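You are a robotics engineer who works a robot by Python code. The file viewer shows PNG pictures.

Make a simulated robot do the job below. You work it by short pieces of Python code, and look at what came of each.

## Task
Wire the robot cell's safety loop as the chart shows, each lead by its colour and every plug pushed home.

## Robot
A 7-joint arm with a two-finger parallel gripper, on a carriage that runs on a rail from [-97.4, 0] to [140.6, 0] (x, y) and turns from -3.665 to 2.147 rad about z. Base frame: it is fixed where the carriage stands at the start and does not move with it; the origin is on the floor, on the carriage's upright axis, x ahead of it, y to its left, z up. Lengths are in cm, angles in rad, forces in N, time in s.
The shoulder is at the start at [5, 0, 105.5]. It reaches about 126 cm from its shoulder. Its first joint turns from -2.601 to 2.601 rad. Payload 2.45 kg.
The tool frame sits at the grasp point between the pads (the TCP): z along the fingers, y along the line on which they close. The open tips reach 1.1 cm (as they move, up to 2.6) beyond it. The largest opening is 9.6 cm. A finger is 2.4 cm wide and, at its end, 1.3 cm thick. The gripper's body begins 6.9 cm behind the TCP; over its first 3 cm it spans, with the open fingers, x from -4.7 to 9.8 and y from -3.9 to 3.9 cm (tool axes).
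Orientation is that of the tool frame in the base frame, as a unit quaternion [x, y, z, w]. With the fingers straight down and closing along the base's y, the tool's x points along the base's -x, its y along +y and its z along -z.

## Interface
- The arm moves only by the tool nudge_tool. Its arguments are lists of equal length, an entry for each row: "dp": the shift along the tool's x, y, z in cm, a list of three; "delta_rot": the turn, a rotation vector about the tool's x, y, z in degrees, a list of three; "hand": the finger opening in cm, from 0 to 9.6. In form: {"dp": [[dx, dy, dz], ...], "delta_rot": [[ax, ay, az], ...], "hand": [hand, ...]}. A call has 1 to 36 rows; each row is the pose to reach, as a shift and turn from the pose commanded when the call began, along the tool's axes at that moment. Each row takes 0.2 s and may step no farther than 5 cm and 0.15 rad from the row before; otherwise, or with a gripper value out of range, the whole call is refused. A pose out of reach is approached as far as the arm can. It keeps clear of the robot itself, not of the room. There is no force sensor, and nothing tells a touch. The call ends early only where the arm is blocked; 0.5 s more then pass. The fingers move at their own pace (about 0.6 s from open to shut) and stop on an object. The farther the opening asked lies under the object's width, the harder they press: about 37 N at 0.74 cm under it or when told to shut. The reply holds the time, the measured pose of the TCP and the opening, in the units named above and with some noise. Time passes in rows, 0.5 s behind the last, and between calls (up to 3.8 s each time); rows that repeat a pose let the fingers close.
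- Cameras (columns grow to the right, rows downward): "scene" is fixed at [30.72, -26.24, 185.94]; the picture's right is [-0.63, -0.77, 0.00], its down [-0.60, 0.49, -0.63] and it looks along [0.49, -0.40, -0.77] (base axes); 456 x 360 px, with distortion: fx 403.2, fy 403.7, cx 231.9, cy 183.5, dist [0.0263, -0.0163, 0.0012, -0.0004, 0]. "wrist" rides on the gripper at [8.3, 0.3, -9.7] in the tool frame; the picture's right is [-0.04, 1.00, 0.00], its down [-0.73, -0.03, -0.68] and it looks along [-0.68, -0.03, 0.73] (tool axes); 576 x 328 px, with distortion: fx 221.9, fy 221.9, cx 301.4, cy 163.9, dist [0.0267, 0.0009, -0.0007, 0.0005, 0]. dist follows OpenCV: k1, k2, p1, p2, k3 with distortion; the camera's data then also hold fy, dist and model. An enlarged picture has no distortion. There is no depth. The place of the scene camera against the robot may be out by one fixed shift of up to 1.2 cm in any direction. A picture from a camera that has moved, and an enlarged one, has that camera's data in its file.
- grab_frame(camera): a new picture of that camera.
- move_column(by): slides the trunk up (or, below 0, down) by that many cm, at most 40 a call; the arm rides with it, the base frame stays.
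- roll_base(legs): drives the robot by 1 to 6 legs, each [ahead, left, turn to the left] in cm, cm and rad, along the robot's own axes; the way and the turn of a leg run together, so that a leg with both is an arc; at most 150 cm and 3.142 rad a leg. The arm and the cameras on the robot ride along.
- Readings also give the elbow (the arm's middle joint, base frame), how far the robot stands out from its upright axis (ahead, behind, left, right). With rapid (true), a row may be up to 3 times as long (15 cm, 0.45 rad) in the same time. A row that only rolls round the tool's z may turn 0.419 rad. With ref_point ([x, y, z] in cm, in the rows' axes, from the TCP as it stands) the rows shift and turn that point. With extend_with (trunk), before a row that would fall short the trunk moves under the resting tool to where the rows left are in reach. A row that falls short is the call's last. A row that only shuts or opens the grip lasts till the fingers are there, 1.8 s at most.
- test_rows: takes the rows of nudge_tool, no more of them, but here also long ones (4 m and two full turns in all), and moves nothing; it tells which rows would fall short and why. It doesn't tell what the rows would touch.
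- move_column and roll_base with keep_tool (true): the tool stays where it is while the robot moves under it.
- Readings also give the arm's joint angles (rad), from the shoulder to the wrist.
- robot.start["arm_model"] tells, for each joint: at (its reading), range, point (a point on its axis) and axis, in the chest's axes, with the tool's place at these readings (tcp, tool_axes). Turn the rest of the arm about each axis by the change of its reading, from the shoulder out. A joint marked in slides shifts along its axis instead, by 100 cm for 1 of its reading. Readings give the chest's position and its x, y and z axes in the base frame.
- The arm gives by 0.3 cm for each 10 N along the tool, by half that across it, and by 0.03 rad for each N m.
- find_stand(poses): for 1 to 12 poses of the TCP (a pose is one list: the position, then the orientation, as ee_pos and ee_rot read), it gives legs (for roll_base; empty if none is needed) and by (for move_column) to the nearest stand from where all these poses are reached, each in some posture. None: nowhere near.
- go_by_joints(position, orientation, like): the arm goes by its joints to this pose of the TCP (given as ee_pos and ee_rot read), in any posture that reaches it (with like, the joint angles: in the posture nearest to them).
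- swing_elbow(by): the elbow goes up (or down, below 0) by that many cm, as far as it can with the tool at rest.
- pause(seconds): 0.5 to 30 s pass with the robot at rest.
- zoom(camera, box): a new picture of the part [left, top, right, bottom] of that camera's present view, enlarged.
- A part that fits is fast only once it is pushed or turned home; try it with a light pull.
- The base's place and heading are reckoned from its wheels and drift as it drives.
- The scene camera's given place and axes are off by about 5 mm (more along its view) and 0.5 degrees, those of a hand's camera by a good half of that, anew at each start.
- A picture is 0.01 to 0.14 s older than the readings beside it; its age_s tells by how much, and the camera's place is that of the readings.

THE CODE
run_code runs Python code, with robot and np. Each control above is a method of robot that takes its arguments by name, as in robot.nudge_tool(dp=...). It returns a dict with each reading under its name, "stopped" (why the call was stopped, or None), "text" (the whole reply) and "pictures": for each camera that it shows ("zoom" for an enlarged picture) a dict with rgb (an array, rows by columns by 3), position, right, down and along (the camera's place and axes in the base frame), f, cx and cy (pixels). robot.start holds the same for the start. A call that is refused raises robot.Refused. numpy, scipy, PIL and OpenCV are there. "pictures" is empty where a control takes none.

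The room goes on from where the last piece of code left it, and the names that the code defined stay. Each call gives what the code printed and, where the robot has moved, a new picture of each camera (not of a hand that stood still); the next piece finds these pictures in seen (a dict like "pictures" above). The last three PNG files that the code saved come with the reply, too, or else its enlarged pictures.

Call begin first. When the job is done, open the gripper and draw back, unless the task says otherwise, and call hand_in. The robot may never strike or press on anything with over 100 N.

Request:
begin()

```text
The code runs in /workdir/runs/start0.
t: 0.0
ee_pos: [55.47, -35.8, 113.23]
ee_rot: [0.0, 1.0, -0.002, 0.003]
width: 9.62
joint angles: [0.618, 2.016, 0.105, 0.119, 0.0, -2.011, -0.618]
elbow: [48.03, -30.54, 130.9]
trunk travel left (down, up): [-56.0, 15.0]
robot x, y, heading: [0.12, -0.14, 0.001]
stands out: [161.6, 118.4, 26.3, 42.7]
chest position: [0.05, 0.08, 105.46]
chest axes: [[1.0, 0.0, 0.0], [0.0, 1.0, 0.0], [0.0, 0.0, 1.0]]
at 0 s; pictures: scene, wrist
```

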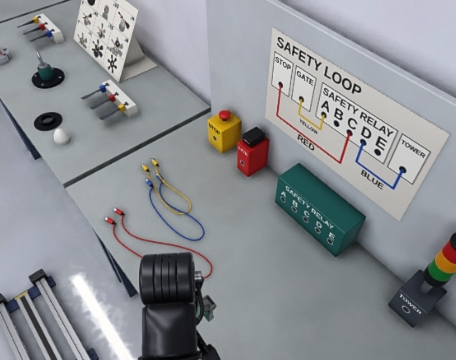

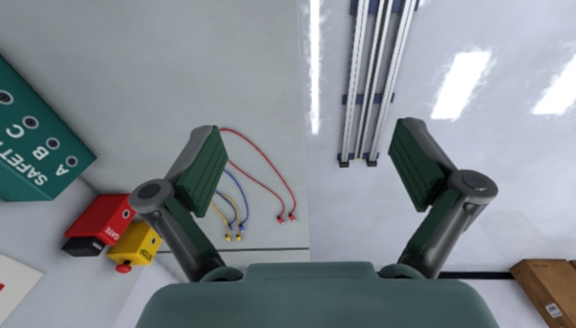

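```python
import json
print({k:(v if k!='pictures' else list(v.keys())) for k,v in robot.start.items()})
from PIL import Image
import cv2
def save(name,rgb,s=1):
    im=Image.fromarray(np.asarray(rgb).astype(np.uint8))
    if s!=1: im=im.resize((int(im.width*s),int(im.height*s)),Image.LANCZOS)
    im.save(name)
z=robot.zoom(camera='scene',box=[255,20,456,230]); p=z['pictures']['zoom']; print(p['rgb'].shape,{k:v for k,v in p.items() if k!='rgb'}); save('a.png',p['rgb'])
z=robot.zoom(camera='scene',box=[190,95,380,265]); p=z['pictures']['zoom']; save('b.png',p['rgb'])
z=robot.zoom(camera='scene',box=[85,140,245,290]); p=z['pictures']['zoom']; save('c.png',p['rgb'])
```

```text
{'stopped': None, 'text': 't: 0.0\nee_pos: [55.47, -35.8, 113.23]\nee_rot: [0.0, 1.0, -0.002, 0.003]\nwidth: 9.62\njoint angles: [0.618, 2.016, 0.105, 0.119, 0.0, -2.011, -0.618]\nelbow: [48.03, -30.54, 130.9]\ntrunk travel left (down, up): [-56.0, 15.0]\nrobot x, y, heading: [0.12, -0.14, 0.001]\nstands out: [161.6, 118.4, 26.3, 42.7]\nchest position: [0.05, 0.08, 105.46]\nchest axes: [[1.0, 0.0, 0.0], [0.0, 1.0, 0.0], [0.0, 0.0, 1.0]]', 't': 0.0, 'ee_pos': [55.47, -35.8, 113.23], 'ee_rot': [0.0, 1.0, -0.002, 0.003], 'width': 9.62, 'joint angles': [0.618, 2.016, 0.105, 0.119, 0.0, -2.011, -0.618], 'elbow': [48.03, -30.54, 130.9], 'trunk travel left (down, up)': [-56.0, 15.0], 'robot x, y, heading': [0.12, -0.14, 0.001], 'stands out': [161.6, 118.4, 26.3, 42.7], 'chest position': [0.05, 0.08, 105.46], 'chest axes': [[1.0, 0.0, 0.0], [0.0, 1.0, 0.0], [0.0, 0.0, 1.0]], 'pictures': ['scene', 'wrist'], 'arm_model': {'at': [0.61715, 2.01533, 0.10455, 0.11938, 0.0, -2.00992, -0.61715], 'range': [[-2.56563, 2.56563], [0.66323, 2.40855], [0.0, 0.29671], [0.0, 0.29671], [-2.86234, 2.86234], [-2.00713, 2.00713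], [-3.00197, 3.00197]], 'point': [[5.0, 0.0, -13.0], [5.0, 0.0, 0.0], [37.73, -23.22, 19.12], [47.99, -30.5, 25.11], [47.99, -30.5, 25.11], [55.35, -35.73, 29.41], [55.38, -35.75, 22.91]], 'axis': [[0.0, 0.0, -1.0], [-0.5787, -0.8156, 0.0], [0.7363, -0.5224, 0.4301], [0.7363, -0.5224, 0.4301], [0.7363, -0.5224, 0.4301], [-0.5787, -0.8155, 0.0001], [0.0043, -0.0032, -1.0]], 'slides': [False, False, True, True, False, False, False], 'tcp': [55.45, -35.79, 7.75], 'tool_axes': [[-1.0, 0.0, -0.0043], [0.0, 1.0, -0.0032], [0.0043, -0.0032, -1.0]]}}
(360, 456, 3) {'position': array([ 30.72, -26.24, 185.94]), 'right': array([-0.6326, -0.7745,  0.    ]), 'down': array([-0.5999,  0.4901, -0.6324]), 'along': array([ 0.4898, -0.4001, -0.7747]), 'f': 692.9, 'cx': 55.6, 'cy': 279.8, 'age_s': 0.039}
at 0 s; pictures: a.png, b.png, c.png
```

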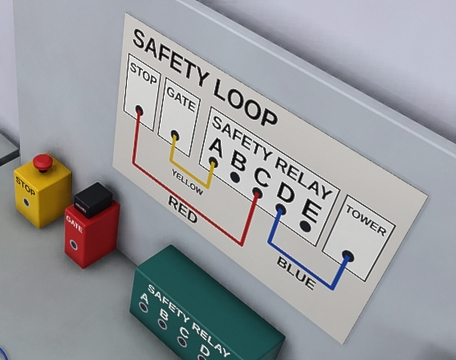

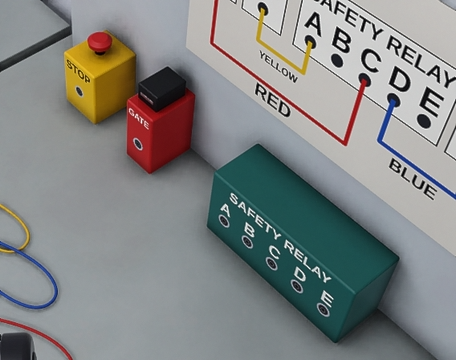

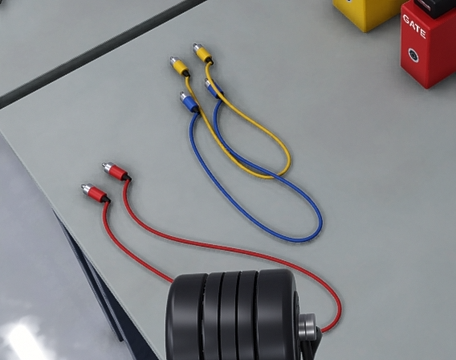

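```python
z=robot.zoom(camera='scene',box=[120,145,196,205]); p=z['pictures']['zoom']; save('a.png',p['rgb'],2)
z=robot.zoom(camera='scene',box=[90,190,166,250]); p=z['pictures']['zoom']; save('b.png',p['rgb'],2)
z=robot.zoom(camera='scene',box=[330,230,456,340]); p=z['pictures']['zoom']; save('c.png',p['rgb'],2)
print({k:v for k,v in robot.start['pictures']['wrist'].items() if k!='rgb'})
print({k:v for k,v in robot.start['pictures']['scene'].items() if k!='rgb'})
```

```text
{'position': array([ 47.12, -35.35, 123.  ]), 'right': array([ 0.04  ,  0.9992, -0.0026]), 'down': array([ 0.732 , -0.0276,  0.6807]), 'along': array([ 0.6801, -0.0292, -0.7325]), 'f': 221.9, 'cx': 301.4, 'cy': 163.9, 'fy': 221.9, 'dist': array([ 0.0267,  0.0009, -0.0007,  0.0005,  0.    ]), 'model': 'radial', 'age_s': 0.021}
{'position': array([ 30.72, -26.24, 185.94]), 'right': array([-0.6326, -0.7745,  0.    ]), 'down': array([-0.5999,  0.4901, -0.6324]), 'along': array([ 0.4898, -0.4001, -0.7747]), 'f': 403.2, 'cx': 231.9, 'cy': 183.5, 'fy': 403.7, 'dist': array([ 0.0263, -0.0163,  0.0012, -0.0004,  0.    ]), 'model': 'radial', 'age_s': 0.039}
at 0 s; pictures: a.png, b.png, c.png
```

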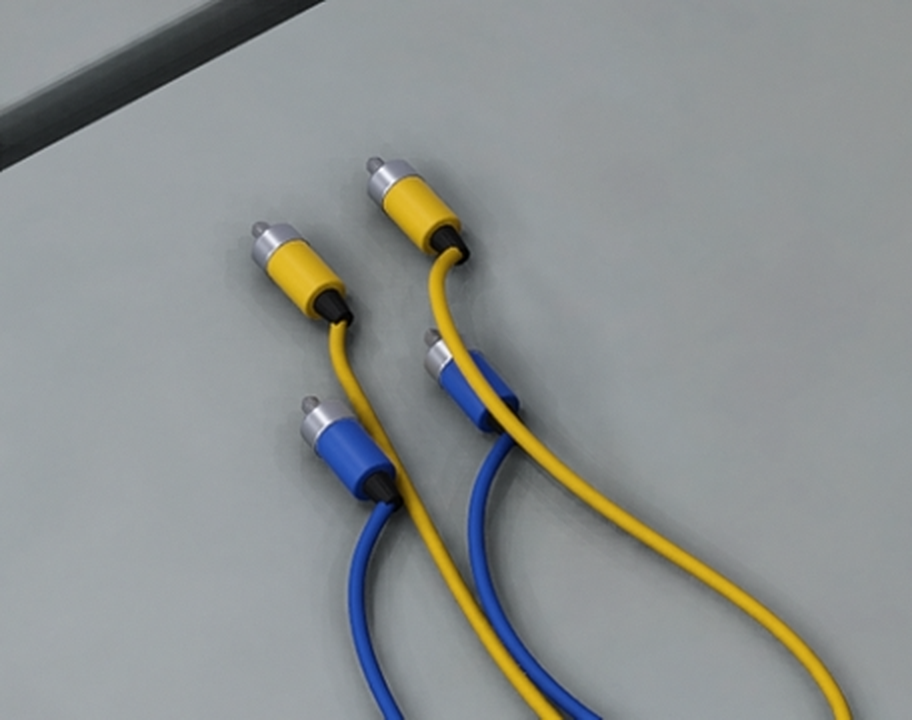

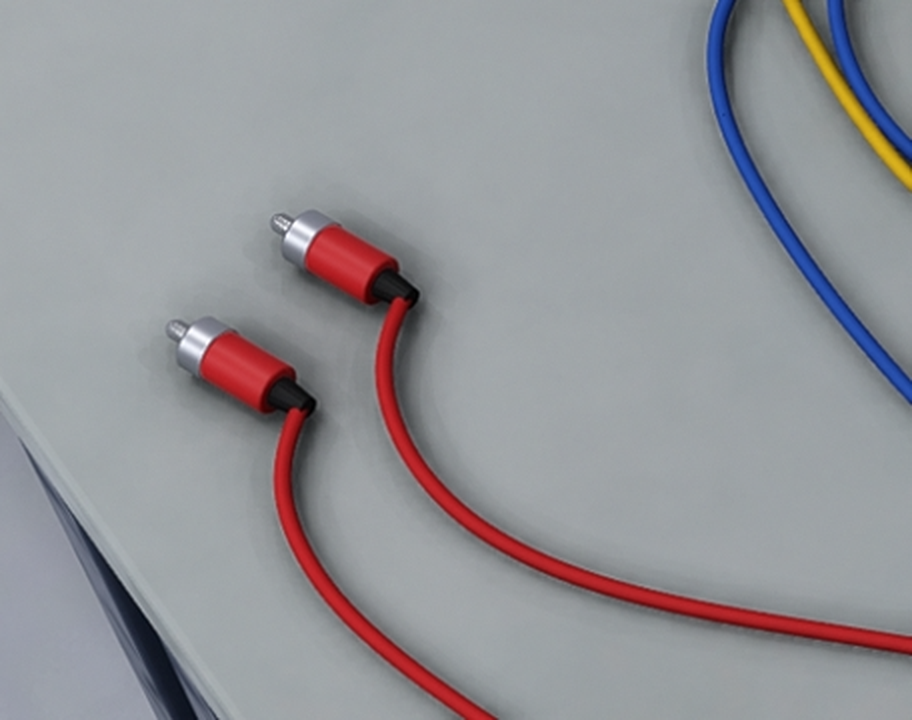

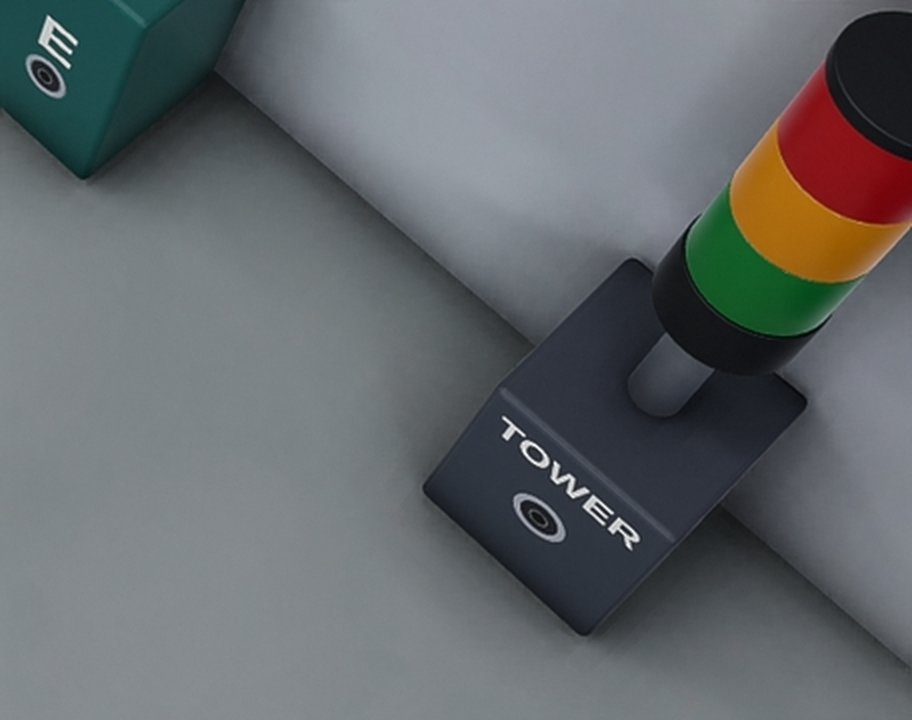

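```python
from scipy.spatial.transform import Rotation as Rot, Slerp
np.set_printoptions(precision=3,suppress=True,linewidth=150)
def Kof(p):
    return np.array([[p['f'],0,p['cx']],[0,p.get('fy',p['f']),p['cy']],[0,0,1.]]), np.array(p.get('dist',np.zeros(5)),float)
def Rc(p): return np.array([p['right'],p['down'],p['along']],float).T
def ray(p,uv):
    K,D=Kof(p)
    n=cv2.undistortPoints(np.array([[uv]],float),K,D)[0,0]
    d=Rc(p)@np.array([n[0],n[1],1.]); return np.array(p['position'],float),d/np.linalg.norm(d)
def proj(p,X):
    K,D=Kof(p); X=np.atleast_2d(np.array(X,float))
    c=(X-np.array(p['position']))@Rc(p)
    uv,_=cv2.projectPoints(c,np.zeros(3),np.zeros(3),K,D); return uv.reshape(-1,2).squeeze()
def tri(obs):
    A=np.zeros((3,3));b=np.zeros(3);rs=[ray(p,uv) for p,uv in obs]
    for o,d in rs:
        M=np.eye(3)-np.outer(d,d);A+=M;b+=M@o
    X=np.linalg.solve(A,b)
    return X,np.array([np.linalg.norm(np.cross(X-o,d)) for o,d in rs])
def onplane(p,uv,ax,val):
    o,d=ray(p,uv); return o+d*(val-o[ax])/d[ax]
S0=robot.start['pictures']['scene'];W0=robot.start['pictures']['wrist']
for n,a,b in [('A',(283.3,199.5),(72,161)),('B',(293.5,209),(52.5,143)),('C',(304,218),(30.5,122)),('D',(314,228),(6,98)),('gate',(247.5,167.5),(126,212)),('stop',(222.5,145.5),(155,241)),
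  ('red1',(110,221),(292,218)),('red2',(119,211.5),(281,220)),('y1',(145,168),(239,238)),('y2',(154.5,162),(227,238))]:
    print(n,tri([(S0,a),(W0,b)]))
save('a.png',S0['rgb'],2.5); save('b.png',W0['rgb'],2)
```

```text
A (array([ 78.028, -85.516,  87.199]), array([0.287, 0.287]))
B (array([ 73.171, -85.204,  87.554]), array([0.464, 0.464]))
C (array([ 68.662, -85.252,  87.577]), array([0.682, 0.682]))
D (array([ 64.079, -84.654,  87.991]), array([0.846, 0.846]))
gate (array([ 95.343, -84.827,  87.608]), array([0.595, 0.595]))
stop (array([107.174, -82.835,  89.554]), array([1.397, 1.397]))
red1 (array([108.183, -41.102,  82.641]), array([0.178, 0.178]))
red2 (array([110.004, -44.974,  82.112]), array([0.284, 0.284]))
y1 (array([120.176, -60.919,  82.527]), array([0.082, 0.082]))
y2 (array([120.756, -65.277,  82.13 ]), array([0.144, 0.144]))
at 0 s; pictures: a.png, b.png
```

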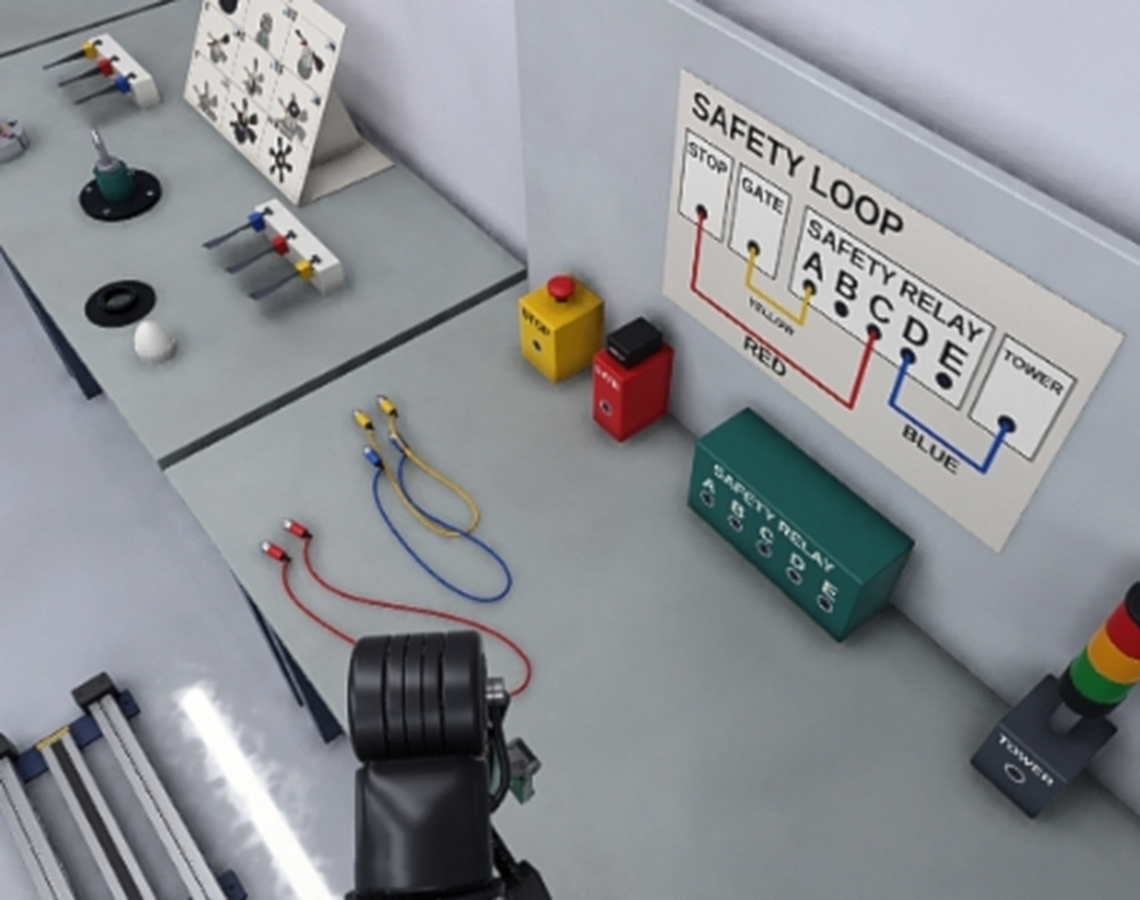

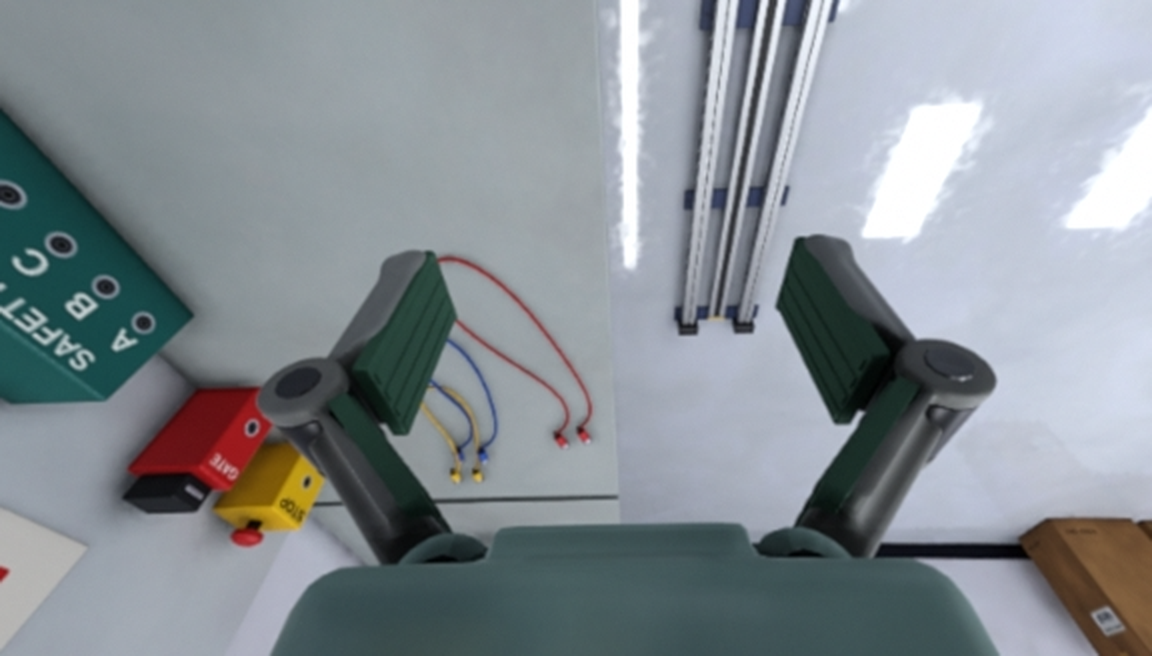

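```python
def Rtool(yaw,tilt):
    # yaw (deg): heading of the tool's -x (plug tip) in base; tilt (deg): fingers lean toward that heading
    R0=np.array([[-1,0,0],[0,1,0],[0,0,-1.]])
    return Rot.from_euler('z',yaw,degrees=True).as_matrix()@Rot.from_euler('y',-tilt,degrees=True).as_matrix()@R0
ST={'p':np.array(robot.start['ee_pos']),'R':Rot.from_quat(robot.start['ee_rot']).as_matrix(),'hand':9.6,'last':None}
def meas(r): return np.array(r['ee_pos']),Rot.from_quat(r['ee_rot']).as_matrix()
def sync(r):
    ST['p'],ST['R']=meas(r); ST['last']=r
def rows_for(wps,step=4.0,astep=0.12,p0=None,R0=None):
    p=ST['p'].copy() if p0 is None else p0;R=ST['R'].copy() if R0 is None else R0;out=[]
    for (q,Q,h) in wps:
        q=np.array(q,float); rv=Rot.from_matrix(R.T@Q).as_rotvec()
        n=max(1,int(np.ceil(max(np.linalg.norm(q-p)/step,np.linalg.norm(rv)/astep))))
        for i in range(1,n+1):
            out.append((p+(q-p)*i/n,R@Rot.from_rotvec(rv*i/n).as_matrix(),h))
        p,R=q,Q
    return out
def pack(rows):
    return dict(dp=[(ST['R'].T@(q-ST['p'])).tolist() for q,Q,h in rows],
      delta_rot=[np.degrees(Rot.from_matrix(ST['R'].T@Q).as_rotvec()).tolist() for q,Q,h in rows],hand=[float(h) for q,Q,h in rows])
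def run(rows,verbose=True):
    r=None
    for i in range(0,len(rows),36):
        ch=rows[i:i+36]; r=robot.nudge_tool(**pack(ch))
        ST['p'],ST['R'],ST['hand']=ch[-1]; ST['last']=r
        pm,Rm=meas(r)
        if r['stopped']:
            print('STOPPED',r['stopped'],r['text']); sync(r); return r
    if verbose: print('t',r['t'],'pos',pm,'err',pm-ST['p'],'rot err',np.degrees(Rot.from_matrix(Rm@ST['R'].T).as_rotvec()),'w',r['width'],'q',r['joint angles'])
    return r
def go(p=None,R=None,h=None,step=4.0,astep=0.12,hold=0,verbose=True):
    p=ST['p'] if p is None else p; R=ST['R'] if R is None else R; h=ST['hand'] if h is None else h
    rows=rows_for([(p,R,h)],step,astep); rows+= [rows[-1]]*hold
    return run(rows,verbose)
def test(wps):
    return robot.test_rows(**pack([(np.array(q,float),Q,5) for q,Q in wps]))['text']
r=robot.roll_base(legs=[[60,0,0]]); print(r['text']); sync(r)
```

```text
t: 3.5
ee_pos: [115.7, -35.62, 113.28]
ee_rot: [-0.002, 1.0, -0.001, 0.002]
width: 9.62
joint angles: [0.618, 2.016, 0.105, 0.119, 0.0, -2.011, -0.618]
elbow: [108.18, -30.3, 130.75]
trunk travel left (down, up): [-56.0, 15.0]
robot x, y, heading: [60.16, 0.08, 0.001]
stands out: [101.5, 178.5, 26.3, 42.7]
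chest position: [60.16, -0.02, 105.53]
chest axes: [[1.0, 0.003, 0.0001], [-0.003, 1.0, 0.0], [-0.0001, 0.0, 1.0]]
at 4 s; pictures: scene, wrist
```

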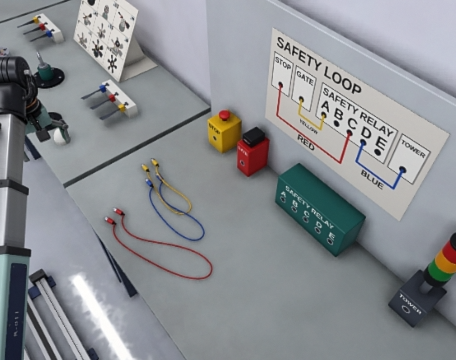

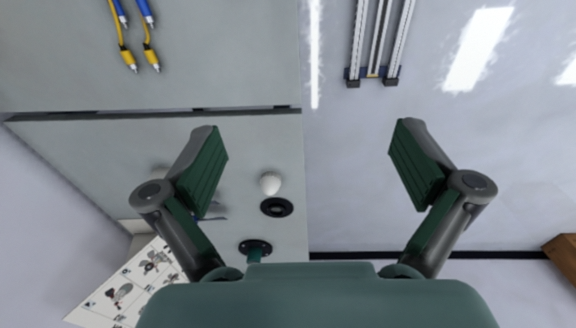

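```python
PICS={}
def grab(name,cam='wrist'):
    p=robot.grab_frame(camera=cam)['pictures'][cam]; PICS[name]=p; return p
def zoom(name,box,cam='wrist'):
    p=robot.zoom(camera=cam,box=[int(round(b)) for b in box])['pictures']['zoom']; PICS[name]=p; return p
def zoomat(name,X,half=48,cam='wrist',ref=None):
    ref=ref or grab('_',cam); u,v=proj(ref,X); H,W=ref['rgb'].shape[:2]
    hw=half;hh=half*H/W
    u=min(max(u,hw),W-hw); v=min(max(v,hh),H-hh)
    return zoom(name,[u-hw,v-hh,u+hw,v+hh],cam)
r=go([104,-60,97],Rtool(0,0))
p=grab('w1'); save('a.png',p['rgb'],2)
z=zoom('s1',[120,145,220,245],'scene'); save('b.png',z['rgb'],2)
```

```text
t 5.7 pos [103.97 -60.11  96.67] err [-0.03 -0.11 -0.33] rot err [-0.    -0.344  0.229] w 9.62 q [1.004, 1.749, 0.126, 0.14, 0.003, -1.745, -1.002]
at 6 s; pictures: scene, wrist, a.png, b.png
```

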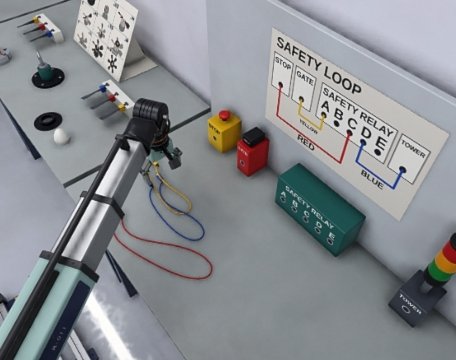

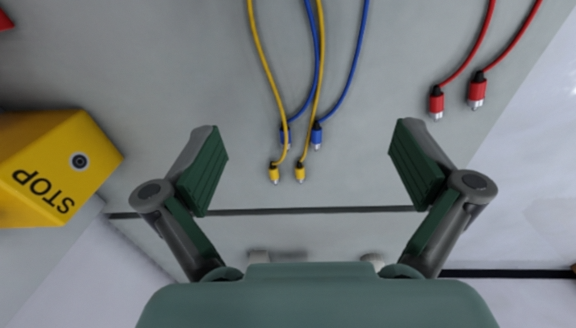

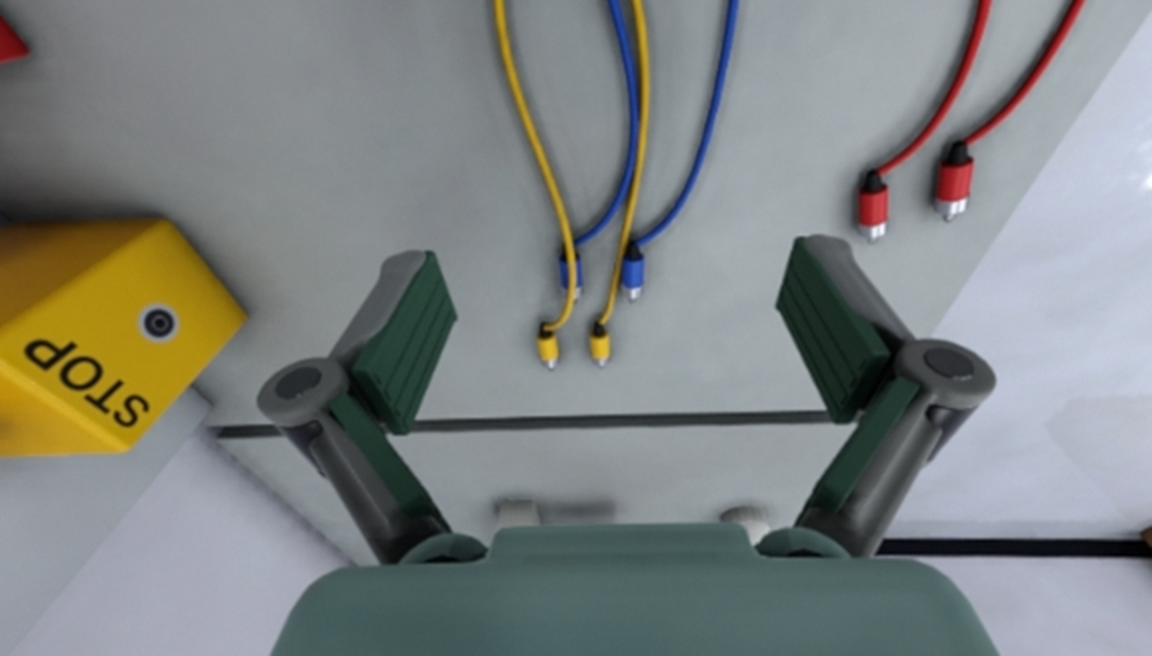

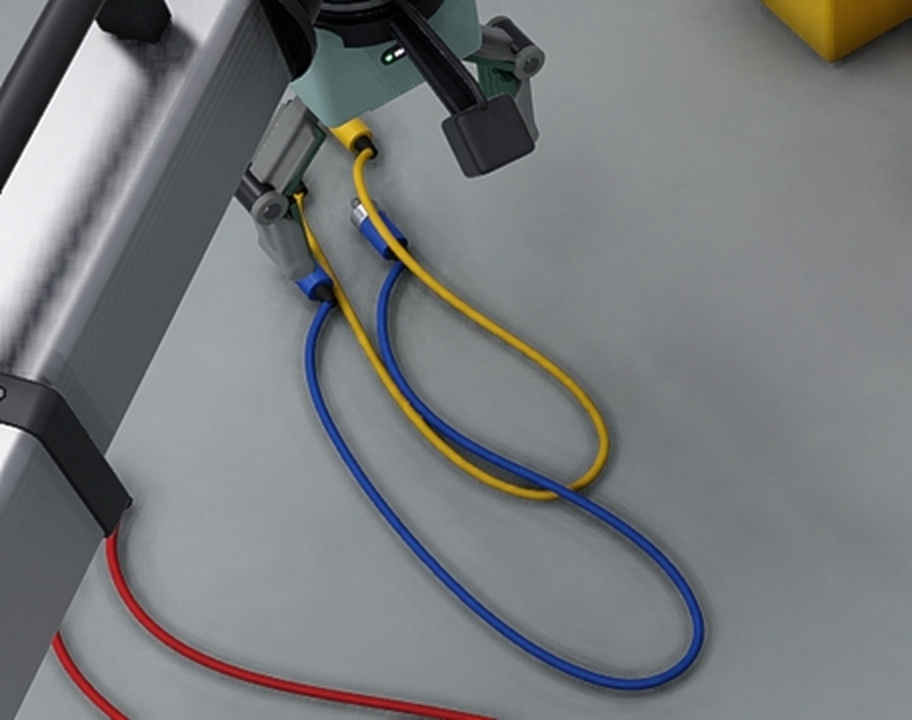

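```python
for i in range(6):
    r=robot.grab_frame(camera='wrist'); p=r['pictures']['wrist']; print(r.get('t'),r.get('ee_pos'),r.get('ee_rot'),p['position'],p['along'],p['right'])
print(r.keys(), r['text'])
z=zoomat('z1',[117,-63,82.3],48); save('a.png',z['rgb'],1.6)
print({k:v for k,v in z.items() if k!='rgb'})
r=go([116,-63,92],Rtool(0,0))
z=zoomat('z2',[117,-63,82.3],90); save('b.png',z['rgb'],1.6)
```

```text
None None None [ 95.69 -59.92 106.45] [ 0.681 -0.025 -0.732] [0.037 0.999 0.   ]
None None None [ 95.69 -59.92 106.45] [ 0.681 -0.025 -0.732] [0.037 0.999 0.   ]
None None None [ 95.69 -59.92 106.45] [ 0.681 -0.025 -0.732] [0.037 0.999 0.   ]
None None None [ 95.69 -59.92 106.45] [ 0.681 -0.025 -0.732] [0.037 0.999 0.   ]
None None None [ 95.69 -59.92 106.45] [ 0.681 -0.025 -0.732] [0.037 0.999 0.   ]
None None None [ 95.69 -59.92 106.45] [ 0.681 -0.025 -0.732] [0.037 0.999 0.   ]
dict_keys(['stopped', 'text', 'taken', 'pictures']) taken
{'position': array([ 95.69, -59.92, 106.45]), 'right': array([0.037, 0.999, 0.   ]), 'down': array([ 0.731, -0.027,  0.682]), 'along': array([ 0.681, -0.025, -0.732]), 'f': 1317.6, 'cx': 379.3, 'cy': 194.9, 'age_s': 0.041}
t 7.1 pos [115.72 -63.16  91.78] err [-0.28 -0.16 -0.22] rot err [-0.229  0.     0.115] w 9.62 q [0.897, 1.669, 0.169, 0.183, -0.002, -1.669, -0.895]
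at 7 s; pictures: scene, wrist, a.png, b.png
```

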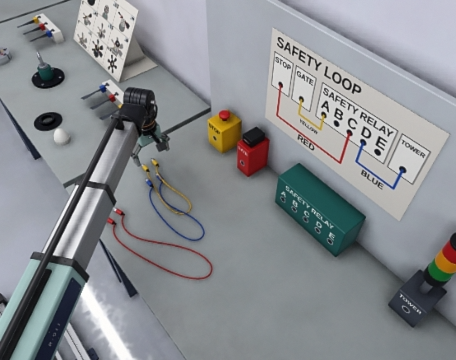

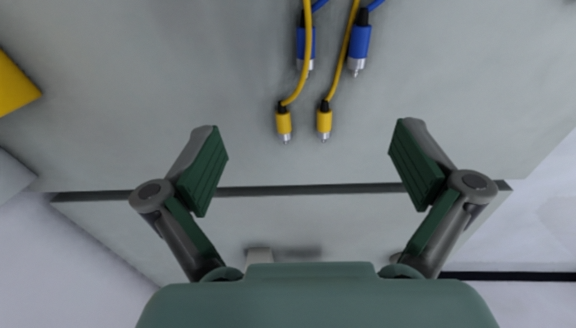

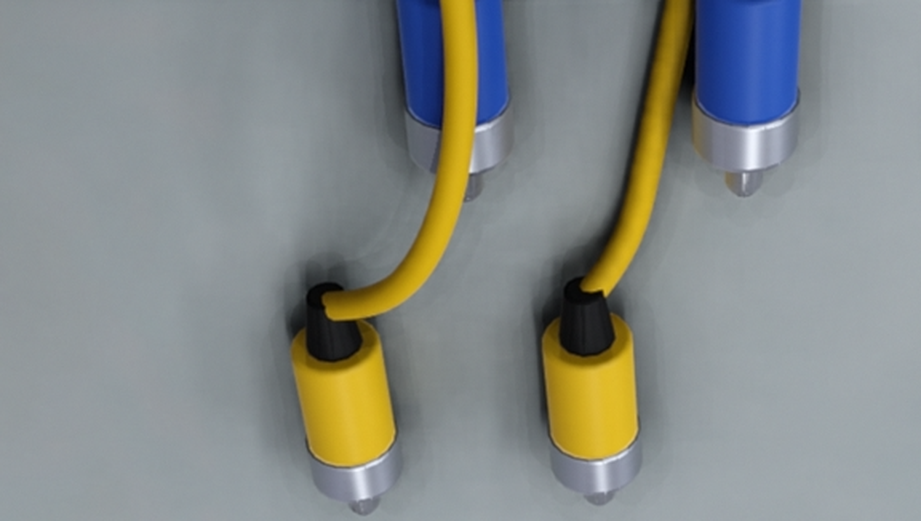

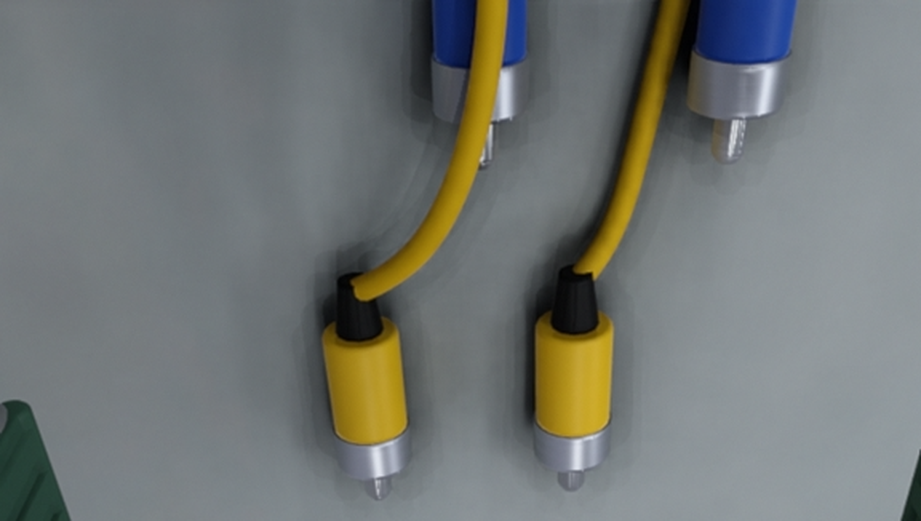

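```python
def settle(n=3):
    ps=[];Rs=[]
    for i in range(n):
        r=robot.pause(seconds=0.5); a,b=meas(r); ps.append(a);Rs.append(b)
    ST['last']=r
    return np.array(ps),Rs
ps,Rs=settle(6); print(ps-ST['p']); print([np.degrees(Rot.from_matrix(R@ST['R'].T).as_rotvec()) for R in Rs])
z=zoomat('z2b',[119,-63,82.3],60)
r=go([119,-64,90],Rtool(-90,0),hold=2)
z=zoomat('z3',[119,-63,82.3],90); save('a.png',z['rgb'],1.6)
r=go([119,-69,90],Rtool(-90,-15),hold=2)
z=zoomat('z4',[119,-63,82.3],90); save('b.png',z['rgb'],1.6)
```

```text
[[-0.28 -0.15 -0.2 ]
 [-0.28 -0.16 -0.2 ]
 [-0.28 -0.15 -0.2 ]
 [-0.28 -0.16 -0.2 ]
 [-0.28 -0.15 -0.2 ]
 [-0.28 -0.15 -0.2 ]]
[array([-0.229, -0.115,  0.115]), array([-0.229, -0.115,  0.115]), array([-0.229, -0.115,  0.115]), array([-0.229, -0.115,  0.115]), array([-0.229, -0.115,  0.115]), array([-0.229, -0.115,  0.115])]
t 13.5 pos [118.82 -64.02  90.09] err [-0.18 -0.02  0.09] rot err [-0.162  0.162 -0.   ] w 9.62 q [0.874, 1.644, 0.183, 0.195, -0.003, -1.644, 0.7]
t 14.8 pos [118.72 -68.98  89.97] err [-0.28  0.02 -0.03] rot err [-0.218  0.011 -0.08 ] w 9.62 q [0.951, 1.63, 0.223, 0.236, 0.157, -1.84, 0.651]
at 15 s; pictures: scene, wrist, a.png, b.png
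```

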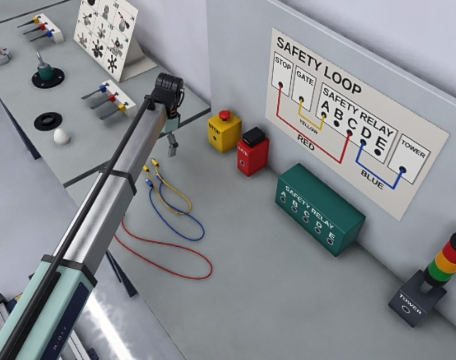

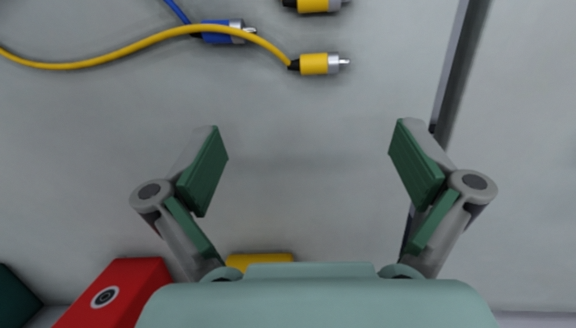

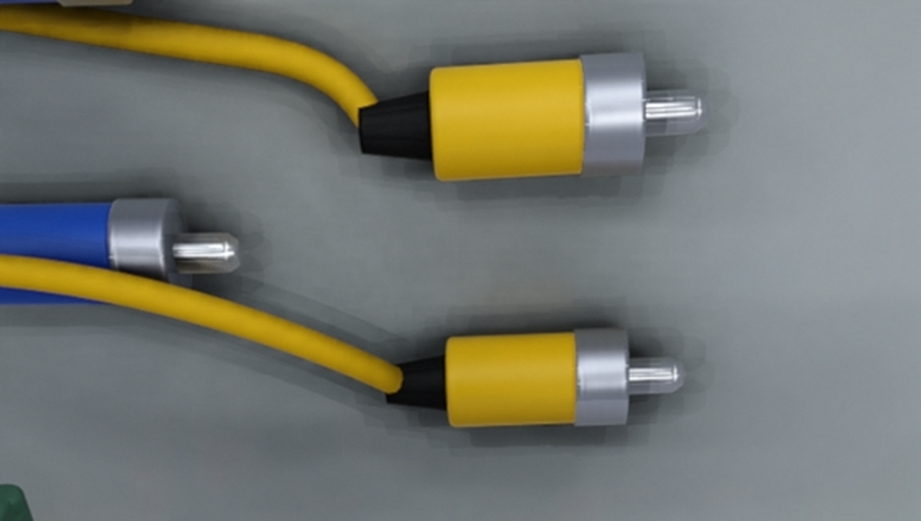

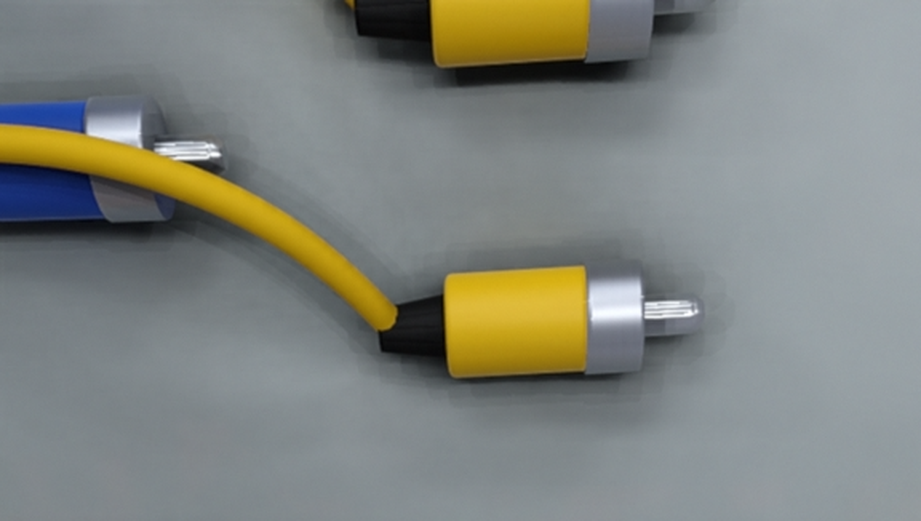

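```python
def U(u,v,s=1.6): return ((u+0.5)/s-0.5,(v+0.5)/s-0.5)
P=PICS
tip2=tri([(P['z1'],U(366,508)),(P['z2'],U(380,495)),(P['z3'],U(684,374)),(P['z4'],U(705,315))]);print(tip2)
bt2=tri([(P['z1'],U(324,297)),(P['z2'],U(353,281)),(P['z3'],U(387,384)),(P['z4'],U(379,328))]);print(bt2)
tip1=tri([(P['z1'],U(600,499)),(P['z2'],U(571,487)),(P['z3'],U(707,112))]);print(tip1)
bt1=tri([(P['z1'],U(583,292)),(P['z2'],U(576,274)),(P['z3'],U(360,130))]);print(bt1)
print(np.linalg.norm(tip2[0]-bt2[0]),np.linalg.norm(tip1[0]-bt1[0]))
zz=tip2[0][2]
pts=[onplane(P['z4'],U(*q),2,zz) for q in [(705,315),(642,317),(586,319),(446,325),(379,328)]]
print([np.linalg.norm(a-pts[0]) for a in pts])
for a,b in [((515,269),(518,375)),((615,261),(617,372)),((670,298),(671,333))]:
    o,d1=ray(P['z4'],U(*a));o,d2=ray(P['z4'],U(*b)); c=onplane(P['z4'],U((a[0]+b[0])/2,(a[1]+b[1])/2),2,zz)
    print(2*np.linalg.norm(c-o)*np.sin(np.arccos(d1@d2)/2))
```

```text
(array([122.639, -65.015,  82.166]), array([0.093, 0.241, 0.152, 0.118]))
(array([117.627, -65.044,  82.206]), array([0.147, 0.227, 0.113, 0.151]))
(array([122.539, -60.973,  82.162]), array([0.114, 0.241, 0.132]))
(array([117.551, -61.021,  82.323]), array([0.145, 0.229, 0.1  ]))
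5.012048135267474 4.990906701240415
[np.float64(0.0), np.float64(0.9675732574581764), np.float64(1.8295702763314985), np.float64(3.994029754003491), np.float64(5.035131622413842)]
1.4976056176793855
1.5634330676290036
0.4940196057637452
at 15 s; pictures: none, as the robot has not moved
```

```python
r=go([110,-65,95],Rtool(-90,20))
r=go([100,-72,90],Rtool(-90,20),hold=2)
p=grab('g1'); save('a.png',p['rgb'][::-1,::-1],1.6)
z=zoomat('g1gate',[95.3,-85,87.3],48); save('b.png',z['rgb'][::-1,::-1],1.6)
z=zoomat('g1stop',[108,-85,87.3],48); save('c.png',z['rgb'][::-1,::-1],1.6)
```

```text
t 16.4 pos [109.87 -65.05  95.09] err [-0.13 -0.05  0.09] rot err [ 0.05  -0.094 -0.066] w 9.62 q [0.915, 1.705, 0.133, 0.145, -0.213, -1.428, 0.661]
t 17.8 pos [100.14 -72.06  90.07] err [ 0.14 -0.06  0.07] rot err [-0.044 -0.16   0.028] w 9.62 q [1.079, 1.637, 0.133, 0.145, -0.166, -1.33, 0.51]
at 18 s; pictures: scene, wrist, a.png, b.png, c.png
```

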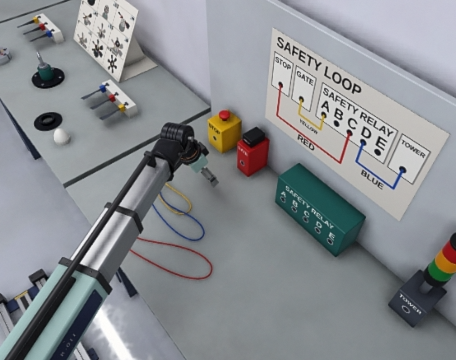

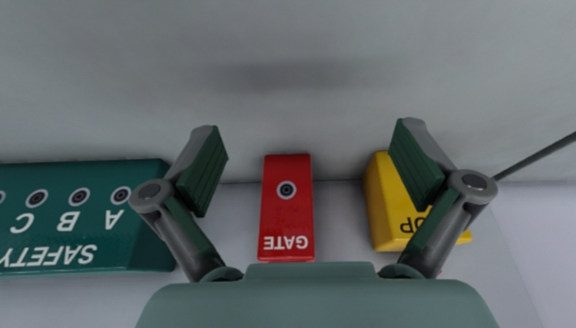

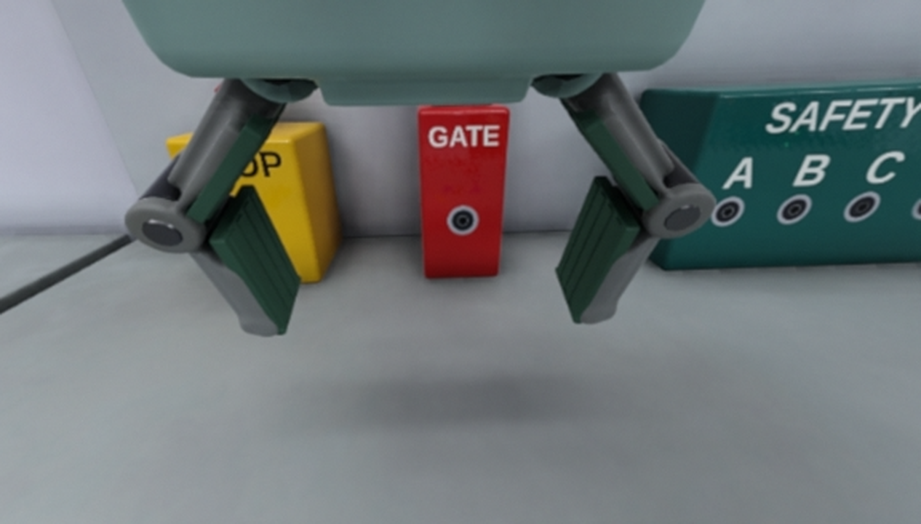

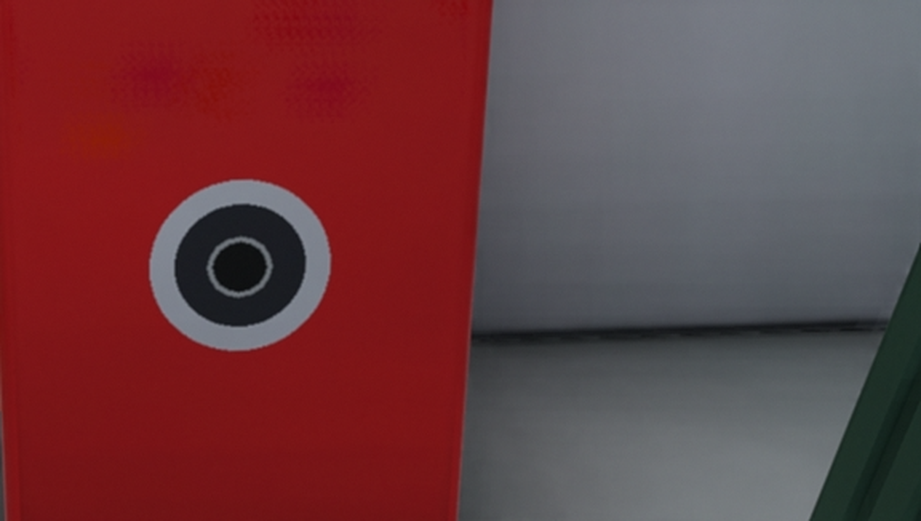

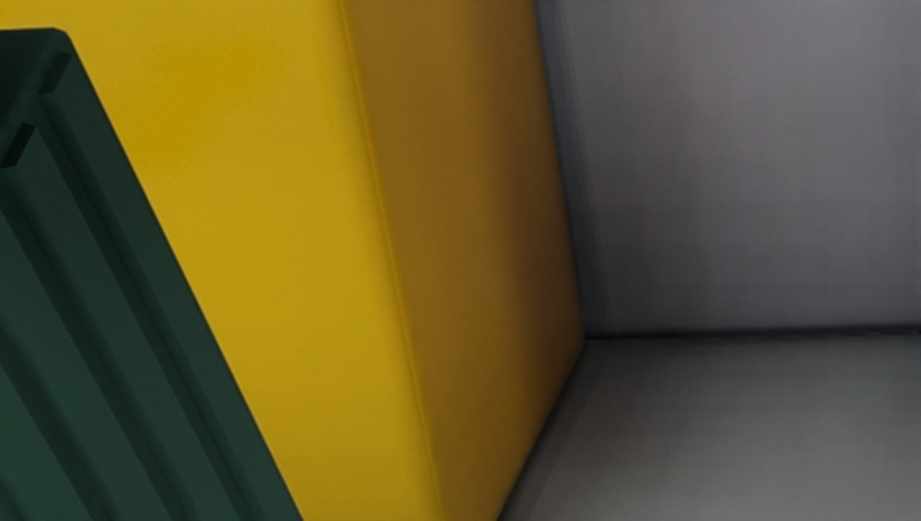

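```python
from scipy import ndimage as ndi
from scipy.optimize import least_squares
def find_ring(z,near=None):
    rgb=z['rgb'].astype(float); g=rgb.min(2)  # white ring is bright in all channels
    g=cv2.GaussianBlur(g,(0,0),0.8); best=None
    for th in (50,65,80,100,120):
        m=(g>th).astype(np.uint8)
        cs,hi=cv2.findContours(m,cv2.RETR_CCOMP,cv2.CHAIN_APPROX_NONE)
        for c,h in zip(cs,hi[0] if hi is not None else []):
            if h[3]<0 or len(c)<50: continue
            e=cv2.fitEllipse(c); A=cv2.contourArea(c); Ae=np.pi*e[1][0]*e[1][1]/4
            if abs(A/Ae-1)>0.03 or min(e[1])/max(e[1])<0.3: continue
            par=cs[h[3]]
            if len(par)<50: continue
            eo=cv2.fitEllipse(par); Ao=cv2.contourArea(par)
            if abs(Ao/(np.pi*eo[1][0]*eo[1][1]/4)-1)>0.03 or not 1.6<Ao/A<2.4: continue
            d=np.linalg.norm(np.array(e[0])-(near if near is not None else np.array(g.shape[::-1])/2))
            sc=d/30+abs(Ao/A-1.9)
            if best is None or sc<best[0]: best=(sc,e,eo)
    if best is None: return None
    _,e,eo=best
    # subpixel radial edges
    g=cv2.GaussianBlur(rgb.min(2),(0,0),0.7)
    a=np.radians(e[2]); M=np.array([[np.cos(a),-np.sin(a)],[np.sin(a),np.cos(a)]])@np.diag(np.array(e[1])/2)
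    pin=[];pout=[]
    for t in np.linspace(0,2*np.pi,48,endpoint=False):
        d=M@np.array([np.cos(t),np.sin(t)])
        for (lo,hi_,sg,lst) in ((0.85,1.17,1,pin),(1.2,1.6,-1,pout)):
            s=np.linspace(lo,hi_,81); xy=np.array(e[0])[:,None]+d[:,None]*s
            v=ndi.map_coordinates(g,[xy[1],xy[0]],order=1,mode='nearest'); dv=np.maximum(sg*np.gradient(v),0)
            dv=np.maximum(dv-0.4*dv.max(),0)
            if dv.sum()>0: lst.append(np.array(e[0])+d*(dv@s/dv.sum()))
    return dict(c=np.array(e[0]),e=e,inn=np.array(pin),out=np.array(pout))
SOCK={'STOP':[111,-85,87.3],'GATE':[97.6,-85,87.3],'A':[79.5,-85,87.3],'B':[75,-85,87.3],'C':[70.5,-85,87.3],'D':[66,-85,87.3],'E':[61.5,-85,87.3]}
for k,uv in [('A',(120.5,195.5)),('B',(79.5,196.5)),('C',(37,198)),('GATE',(286.5,190))]:
    print(k,onplane(P['g1'],uv,1,-86),onplane(P['g1'],uv,2,87))
for k,uv in [('STOP',(215,138)),('GATE',(242.3,163)),('A',(283.3,199.5)),('B',(293.5,209)),('C',(305,219.5)),('D',(317.3,230)),('E',(330,241.5)),('TOWER',(405.5,309.3))]:
    print(k,onplane(S0,uv,2,87))
print(tri([(S0,(242.3,163)),(P['g1'],(286.5,190))]),tri([(S0,(283.3,199.5)),(P['g1'],(120.5,195.5))]),tri([(S0,(215,138)),(P['w1'],(79.5,161.5))]))
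print(find_ring(P['g1gate'])['e'])
```

```text
A [ 78.003 -86.     86.974] [ 78.065 -85.931  87.   ]
B [ 73.172 -86.     86.932] [ 73.37  -85.819  87.   ]
C [ 68.275 -86.     86.942] [ 68.475 -85.846  87.   ]
GATE [ 97.872 -86.     86.915] [ 97.895 -85.776  87.   ]
STOP [112.852 -85.721  87.   ]
GATE [ 97.865 -85.527  87.   ]
A [ 78.404 -85.548  87.   ]
B [ 73.883 -85.443  87.   ]
C [ 69.036 -85.383  87.   ]
D [ 64.237 -85.504  87.   ]
E [ 59.334 -85.463  87.   ]
TOWER [ 34.143 -85.375  87.   ]
(array([ 97.885, -85.53 ,  87.054]), array([0.05, 0.05])) (array([ 78.384, -85.525,  87.114]), array([0.045, 0.045])) (array([111.875, -85.105,  87.938]), array([0.152, 0.152]))
((425.231689453125, 159.4228057861328), (76.23491668701172, 82.71501922607422), 72.03386688232422)
at 18 s; pictures: none, as the robot has not moved
```

```python
SOCK={'STOP':[112.6,-85.7,87],'GATE':[97.9,-85.7,87],'A':[78.3,-85.7,87],'B':[73.5,-85.7,87],'C':[68.7,-85.7,87],'D':[63.9,-85.7,87],'E':[59.1,-85.7,87],'TOWER':[34,-85.7,87]}
OBS=[]
def look(names,tag=''):
    r=robot.pause(seconds=0.5); ST['last']=r
    ref=grab('_'); got=[]
    for k in names:
        c=(np.array(SOCK[k])-ref['position'])@Rc(ref)
        if c[2]<3: continue
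        u,v=proj(ref,SOCK[k])
        if not(15<u<560 and 12<v<255): continue
        z=zoomat('_z',SOCK[k],48 if np.linalg.norm(c)>13 else 64,ref=ref); f=find_ring(z,proj(z,SOCK[k]))
        if f is None or np.linalg.norm(f['c']-proj(z,SOCK[k]))>70: continue
        OBS.append(dict(k=k,z={a:b for a,b in z.items() if a!='rgb'},f=f,r=meas(r),q=r['joint angles'],tag=tag)); got.append(k)
    print(tag,got)
look(SOCK,'v0')
views=[([112,-74,90],-90,20),([106,-74,92],-60,5),([118,-74,92],-120,5),([105,-76,97],-90,-10),([98,-76,88],-90,25),([90,-74,92],-60,5),([88,-74,92],-120,15),
 ([76,-76,88],-90,25),([70,-76,97],-90,-10),([66,-76,88],-90,20),([58,-74,92],-55,10),([50,-70,92],-90,15),([42,-74,92],-125,10),([34,-76,88],-90,20),([34,-75,96],-90,-5),([28,-74,92],-60,10)]
for i,(p_,y_,t_) in enumerate(views):
    r=go(p_,Rtool(y_,t_),hold=1)
    if r['stopped']: break
    look(SOCK,'v%d'%(i+1))
```

```text
v0 ['GATE', 'A', 'B', 'C']
t 19.5 pos [111.91 -74.    90.18] err [-0.09  0.    0.18] rot err [-0.044 -0.    -0.   ] w 9.62 q [0.96, 1.632, 0.173, 0.183, -0.206, -1.349, 0.632]
v1 ['STOP']
t 21.8 pos [105.97 -73.97  92.06] err [-0.03  0.03  0.06] rot err [ 0.065 -0.068  0.045] w 9.62 q [1.07, 1.669, 0.18, 0.19, 0.003, -1.581, -0.021]
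v2 ['STOP']
t 24.5 pos [117.82 -73.92  91.89] err [-0.18  0.08 -0.11] rot err [-0.089  0.106 -0.1  ] w 9.62 q [0.935, 1.66, 0.216, 0.227, -0.082, -1.627, 1.159]
v3 ['STOP', 'GATE']
t 26.5 pos [104.99 -75.88  96.82] err [-0.01  0.12 -0.18] rot err [ 0.059 -0.14  -0.256] w 9.62 q [1.112, 1.714, 0.215, 0.225, 0.086, -1.869, 0.483]
v4 ['STOP', 'GATE', 'A']
t 28.8 pos [ 98.08 -76.02  88.13] err [ 0.08 -0.02  0.13] rot err [ 0.074 -0.202  0.211] w 9.62 q [1.117, 1.6, 0.138, 0.148, -0.197, -1.211, 0.489]
v5 ['GATE', 'A', 'B']
t 30.9 pos [ 90.09 -74.14  92.02] err [ 0.09 -0.14  0.02] rot err [-0.204 -0.304  0.105] w 9.62 q [1.257, 1.677, 0.148, 0.159, 0.023, -1.588, -0.206]
v6 ['STOP', 'GATE', 'A', 'B']
t 33.7 pos [ 87.91 -73.94  92.07] err [-0.09  0.06  0.07] rot err [-0.097  0.177 -0.266] w 9.62 q [1.218, 1.672, 0.136, 0.145, -0.204, -1.504, 0.88]
v7 ['GATE', 'A', 'B', 'C', 'D', 'TOWER']
t 35.7 pos [ 76.01 -75.86  88.08] err [0.01 0.14 0.08] rot err [-0.163  0.    -0.   ] w 9.62 q [1.414, 1.602, 0.105, 0.113, -0.073, -1.169, 0.173]
v8 ['GATE', 'A', 'B', 'C']
t 37.8 pos [ 70.01 -76.    97.16] err [0.01 0.   0.16] rot err [-0.103 -0.168  0.067] w 9.62 q [1.515, 1.731, 0.169, 0.178, 0.014, -1.901, 0.063]
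v9 ['GATE', 'A', 'B', 'C', 'D']
t 39.8 pos [ 66.   -76.01  88.13] err [ 0.   -0.01  0.13] rot err [-0.204 -0.    -0.   ] w 9.62 q [1.562, 1.614, 0.11, 0.117, -0.005, -1.26, 0.012]
v10 ['B', 'C', 'D', 'E']
t 42.0 pos [ 57.82 -73.89  92.1 ] err [-0.18  0.11  0.1 ] rot err [-0.208  0.012 -0.148] w 9.62 q [1.707, 1.682, 0.126, 0.133, 0.117, -1.55, -0.737]
v11 ['A', 'B', 'C', 'D', 'E']
t 44.1 pos [ 50.   -69.98  92.11] err [0.   0.02 0.11] rot err [-0.195 -0.08   0.011] w 9.62 q [1.806, 1.682, 0.099, 0.106, 0.061, -1.426, -0.23]
v12 ['A', 'B', 'E']
t 46.4 pos [ 41.89 -73.92  91.87] err [-0.11  0.08 -0.13] rot err [-0.124  0.278 -0.134] w 9.62 q [1.862, 1.676, 0.138, 0.145, -0.059, -1.506, 0.325]
v13 ['TOWER']
t 48.8 pos [ 33.92 -75.98  88.1 ] err [-0.08  0.02  0.1 ] rot err [-0.204  0.188  0.131] w 9.62 q [2.0, 1.611, 0.143, 0.15, 0.147, -1.29, -0.447]
v14 ['TOWER']
t 51.2 pos [ 33.94 -74.99  95.98] err [-0.06  0.01 -0.02] rot err [-0.137  0.165 -0.074] w 9.62 q [1.96, 1.716, 0.185, 0.194, -0.035, -1.794, -0.393]
v15 ['E', 'TOWER']
t 53.3 pos [ 27.76 -73.94  92.1 ] err [-0.24  0.06  0.1 ] rot err [-0.071 -0.025  0.024] w 9.62 q [2.08, 1.667, 0.173, 0.18, 0.15, -1.574, -1.025]
v16 ['A', 'B', 'C', 'TOWER']
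at 54 s; pictures: scene, wrist, 165_zoom.png, 166_zoom.png, 167_zoom.png
```

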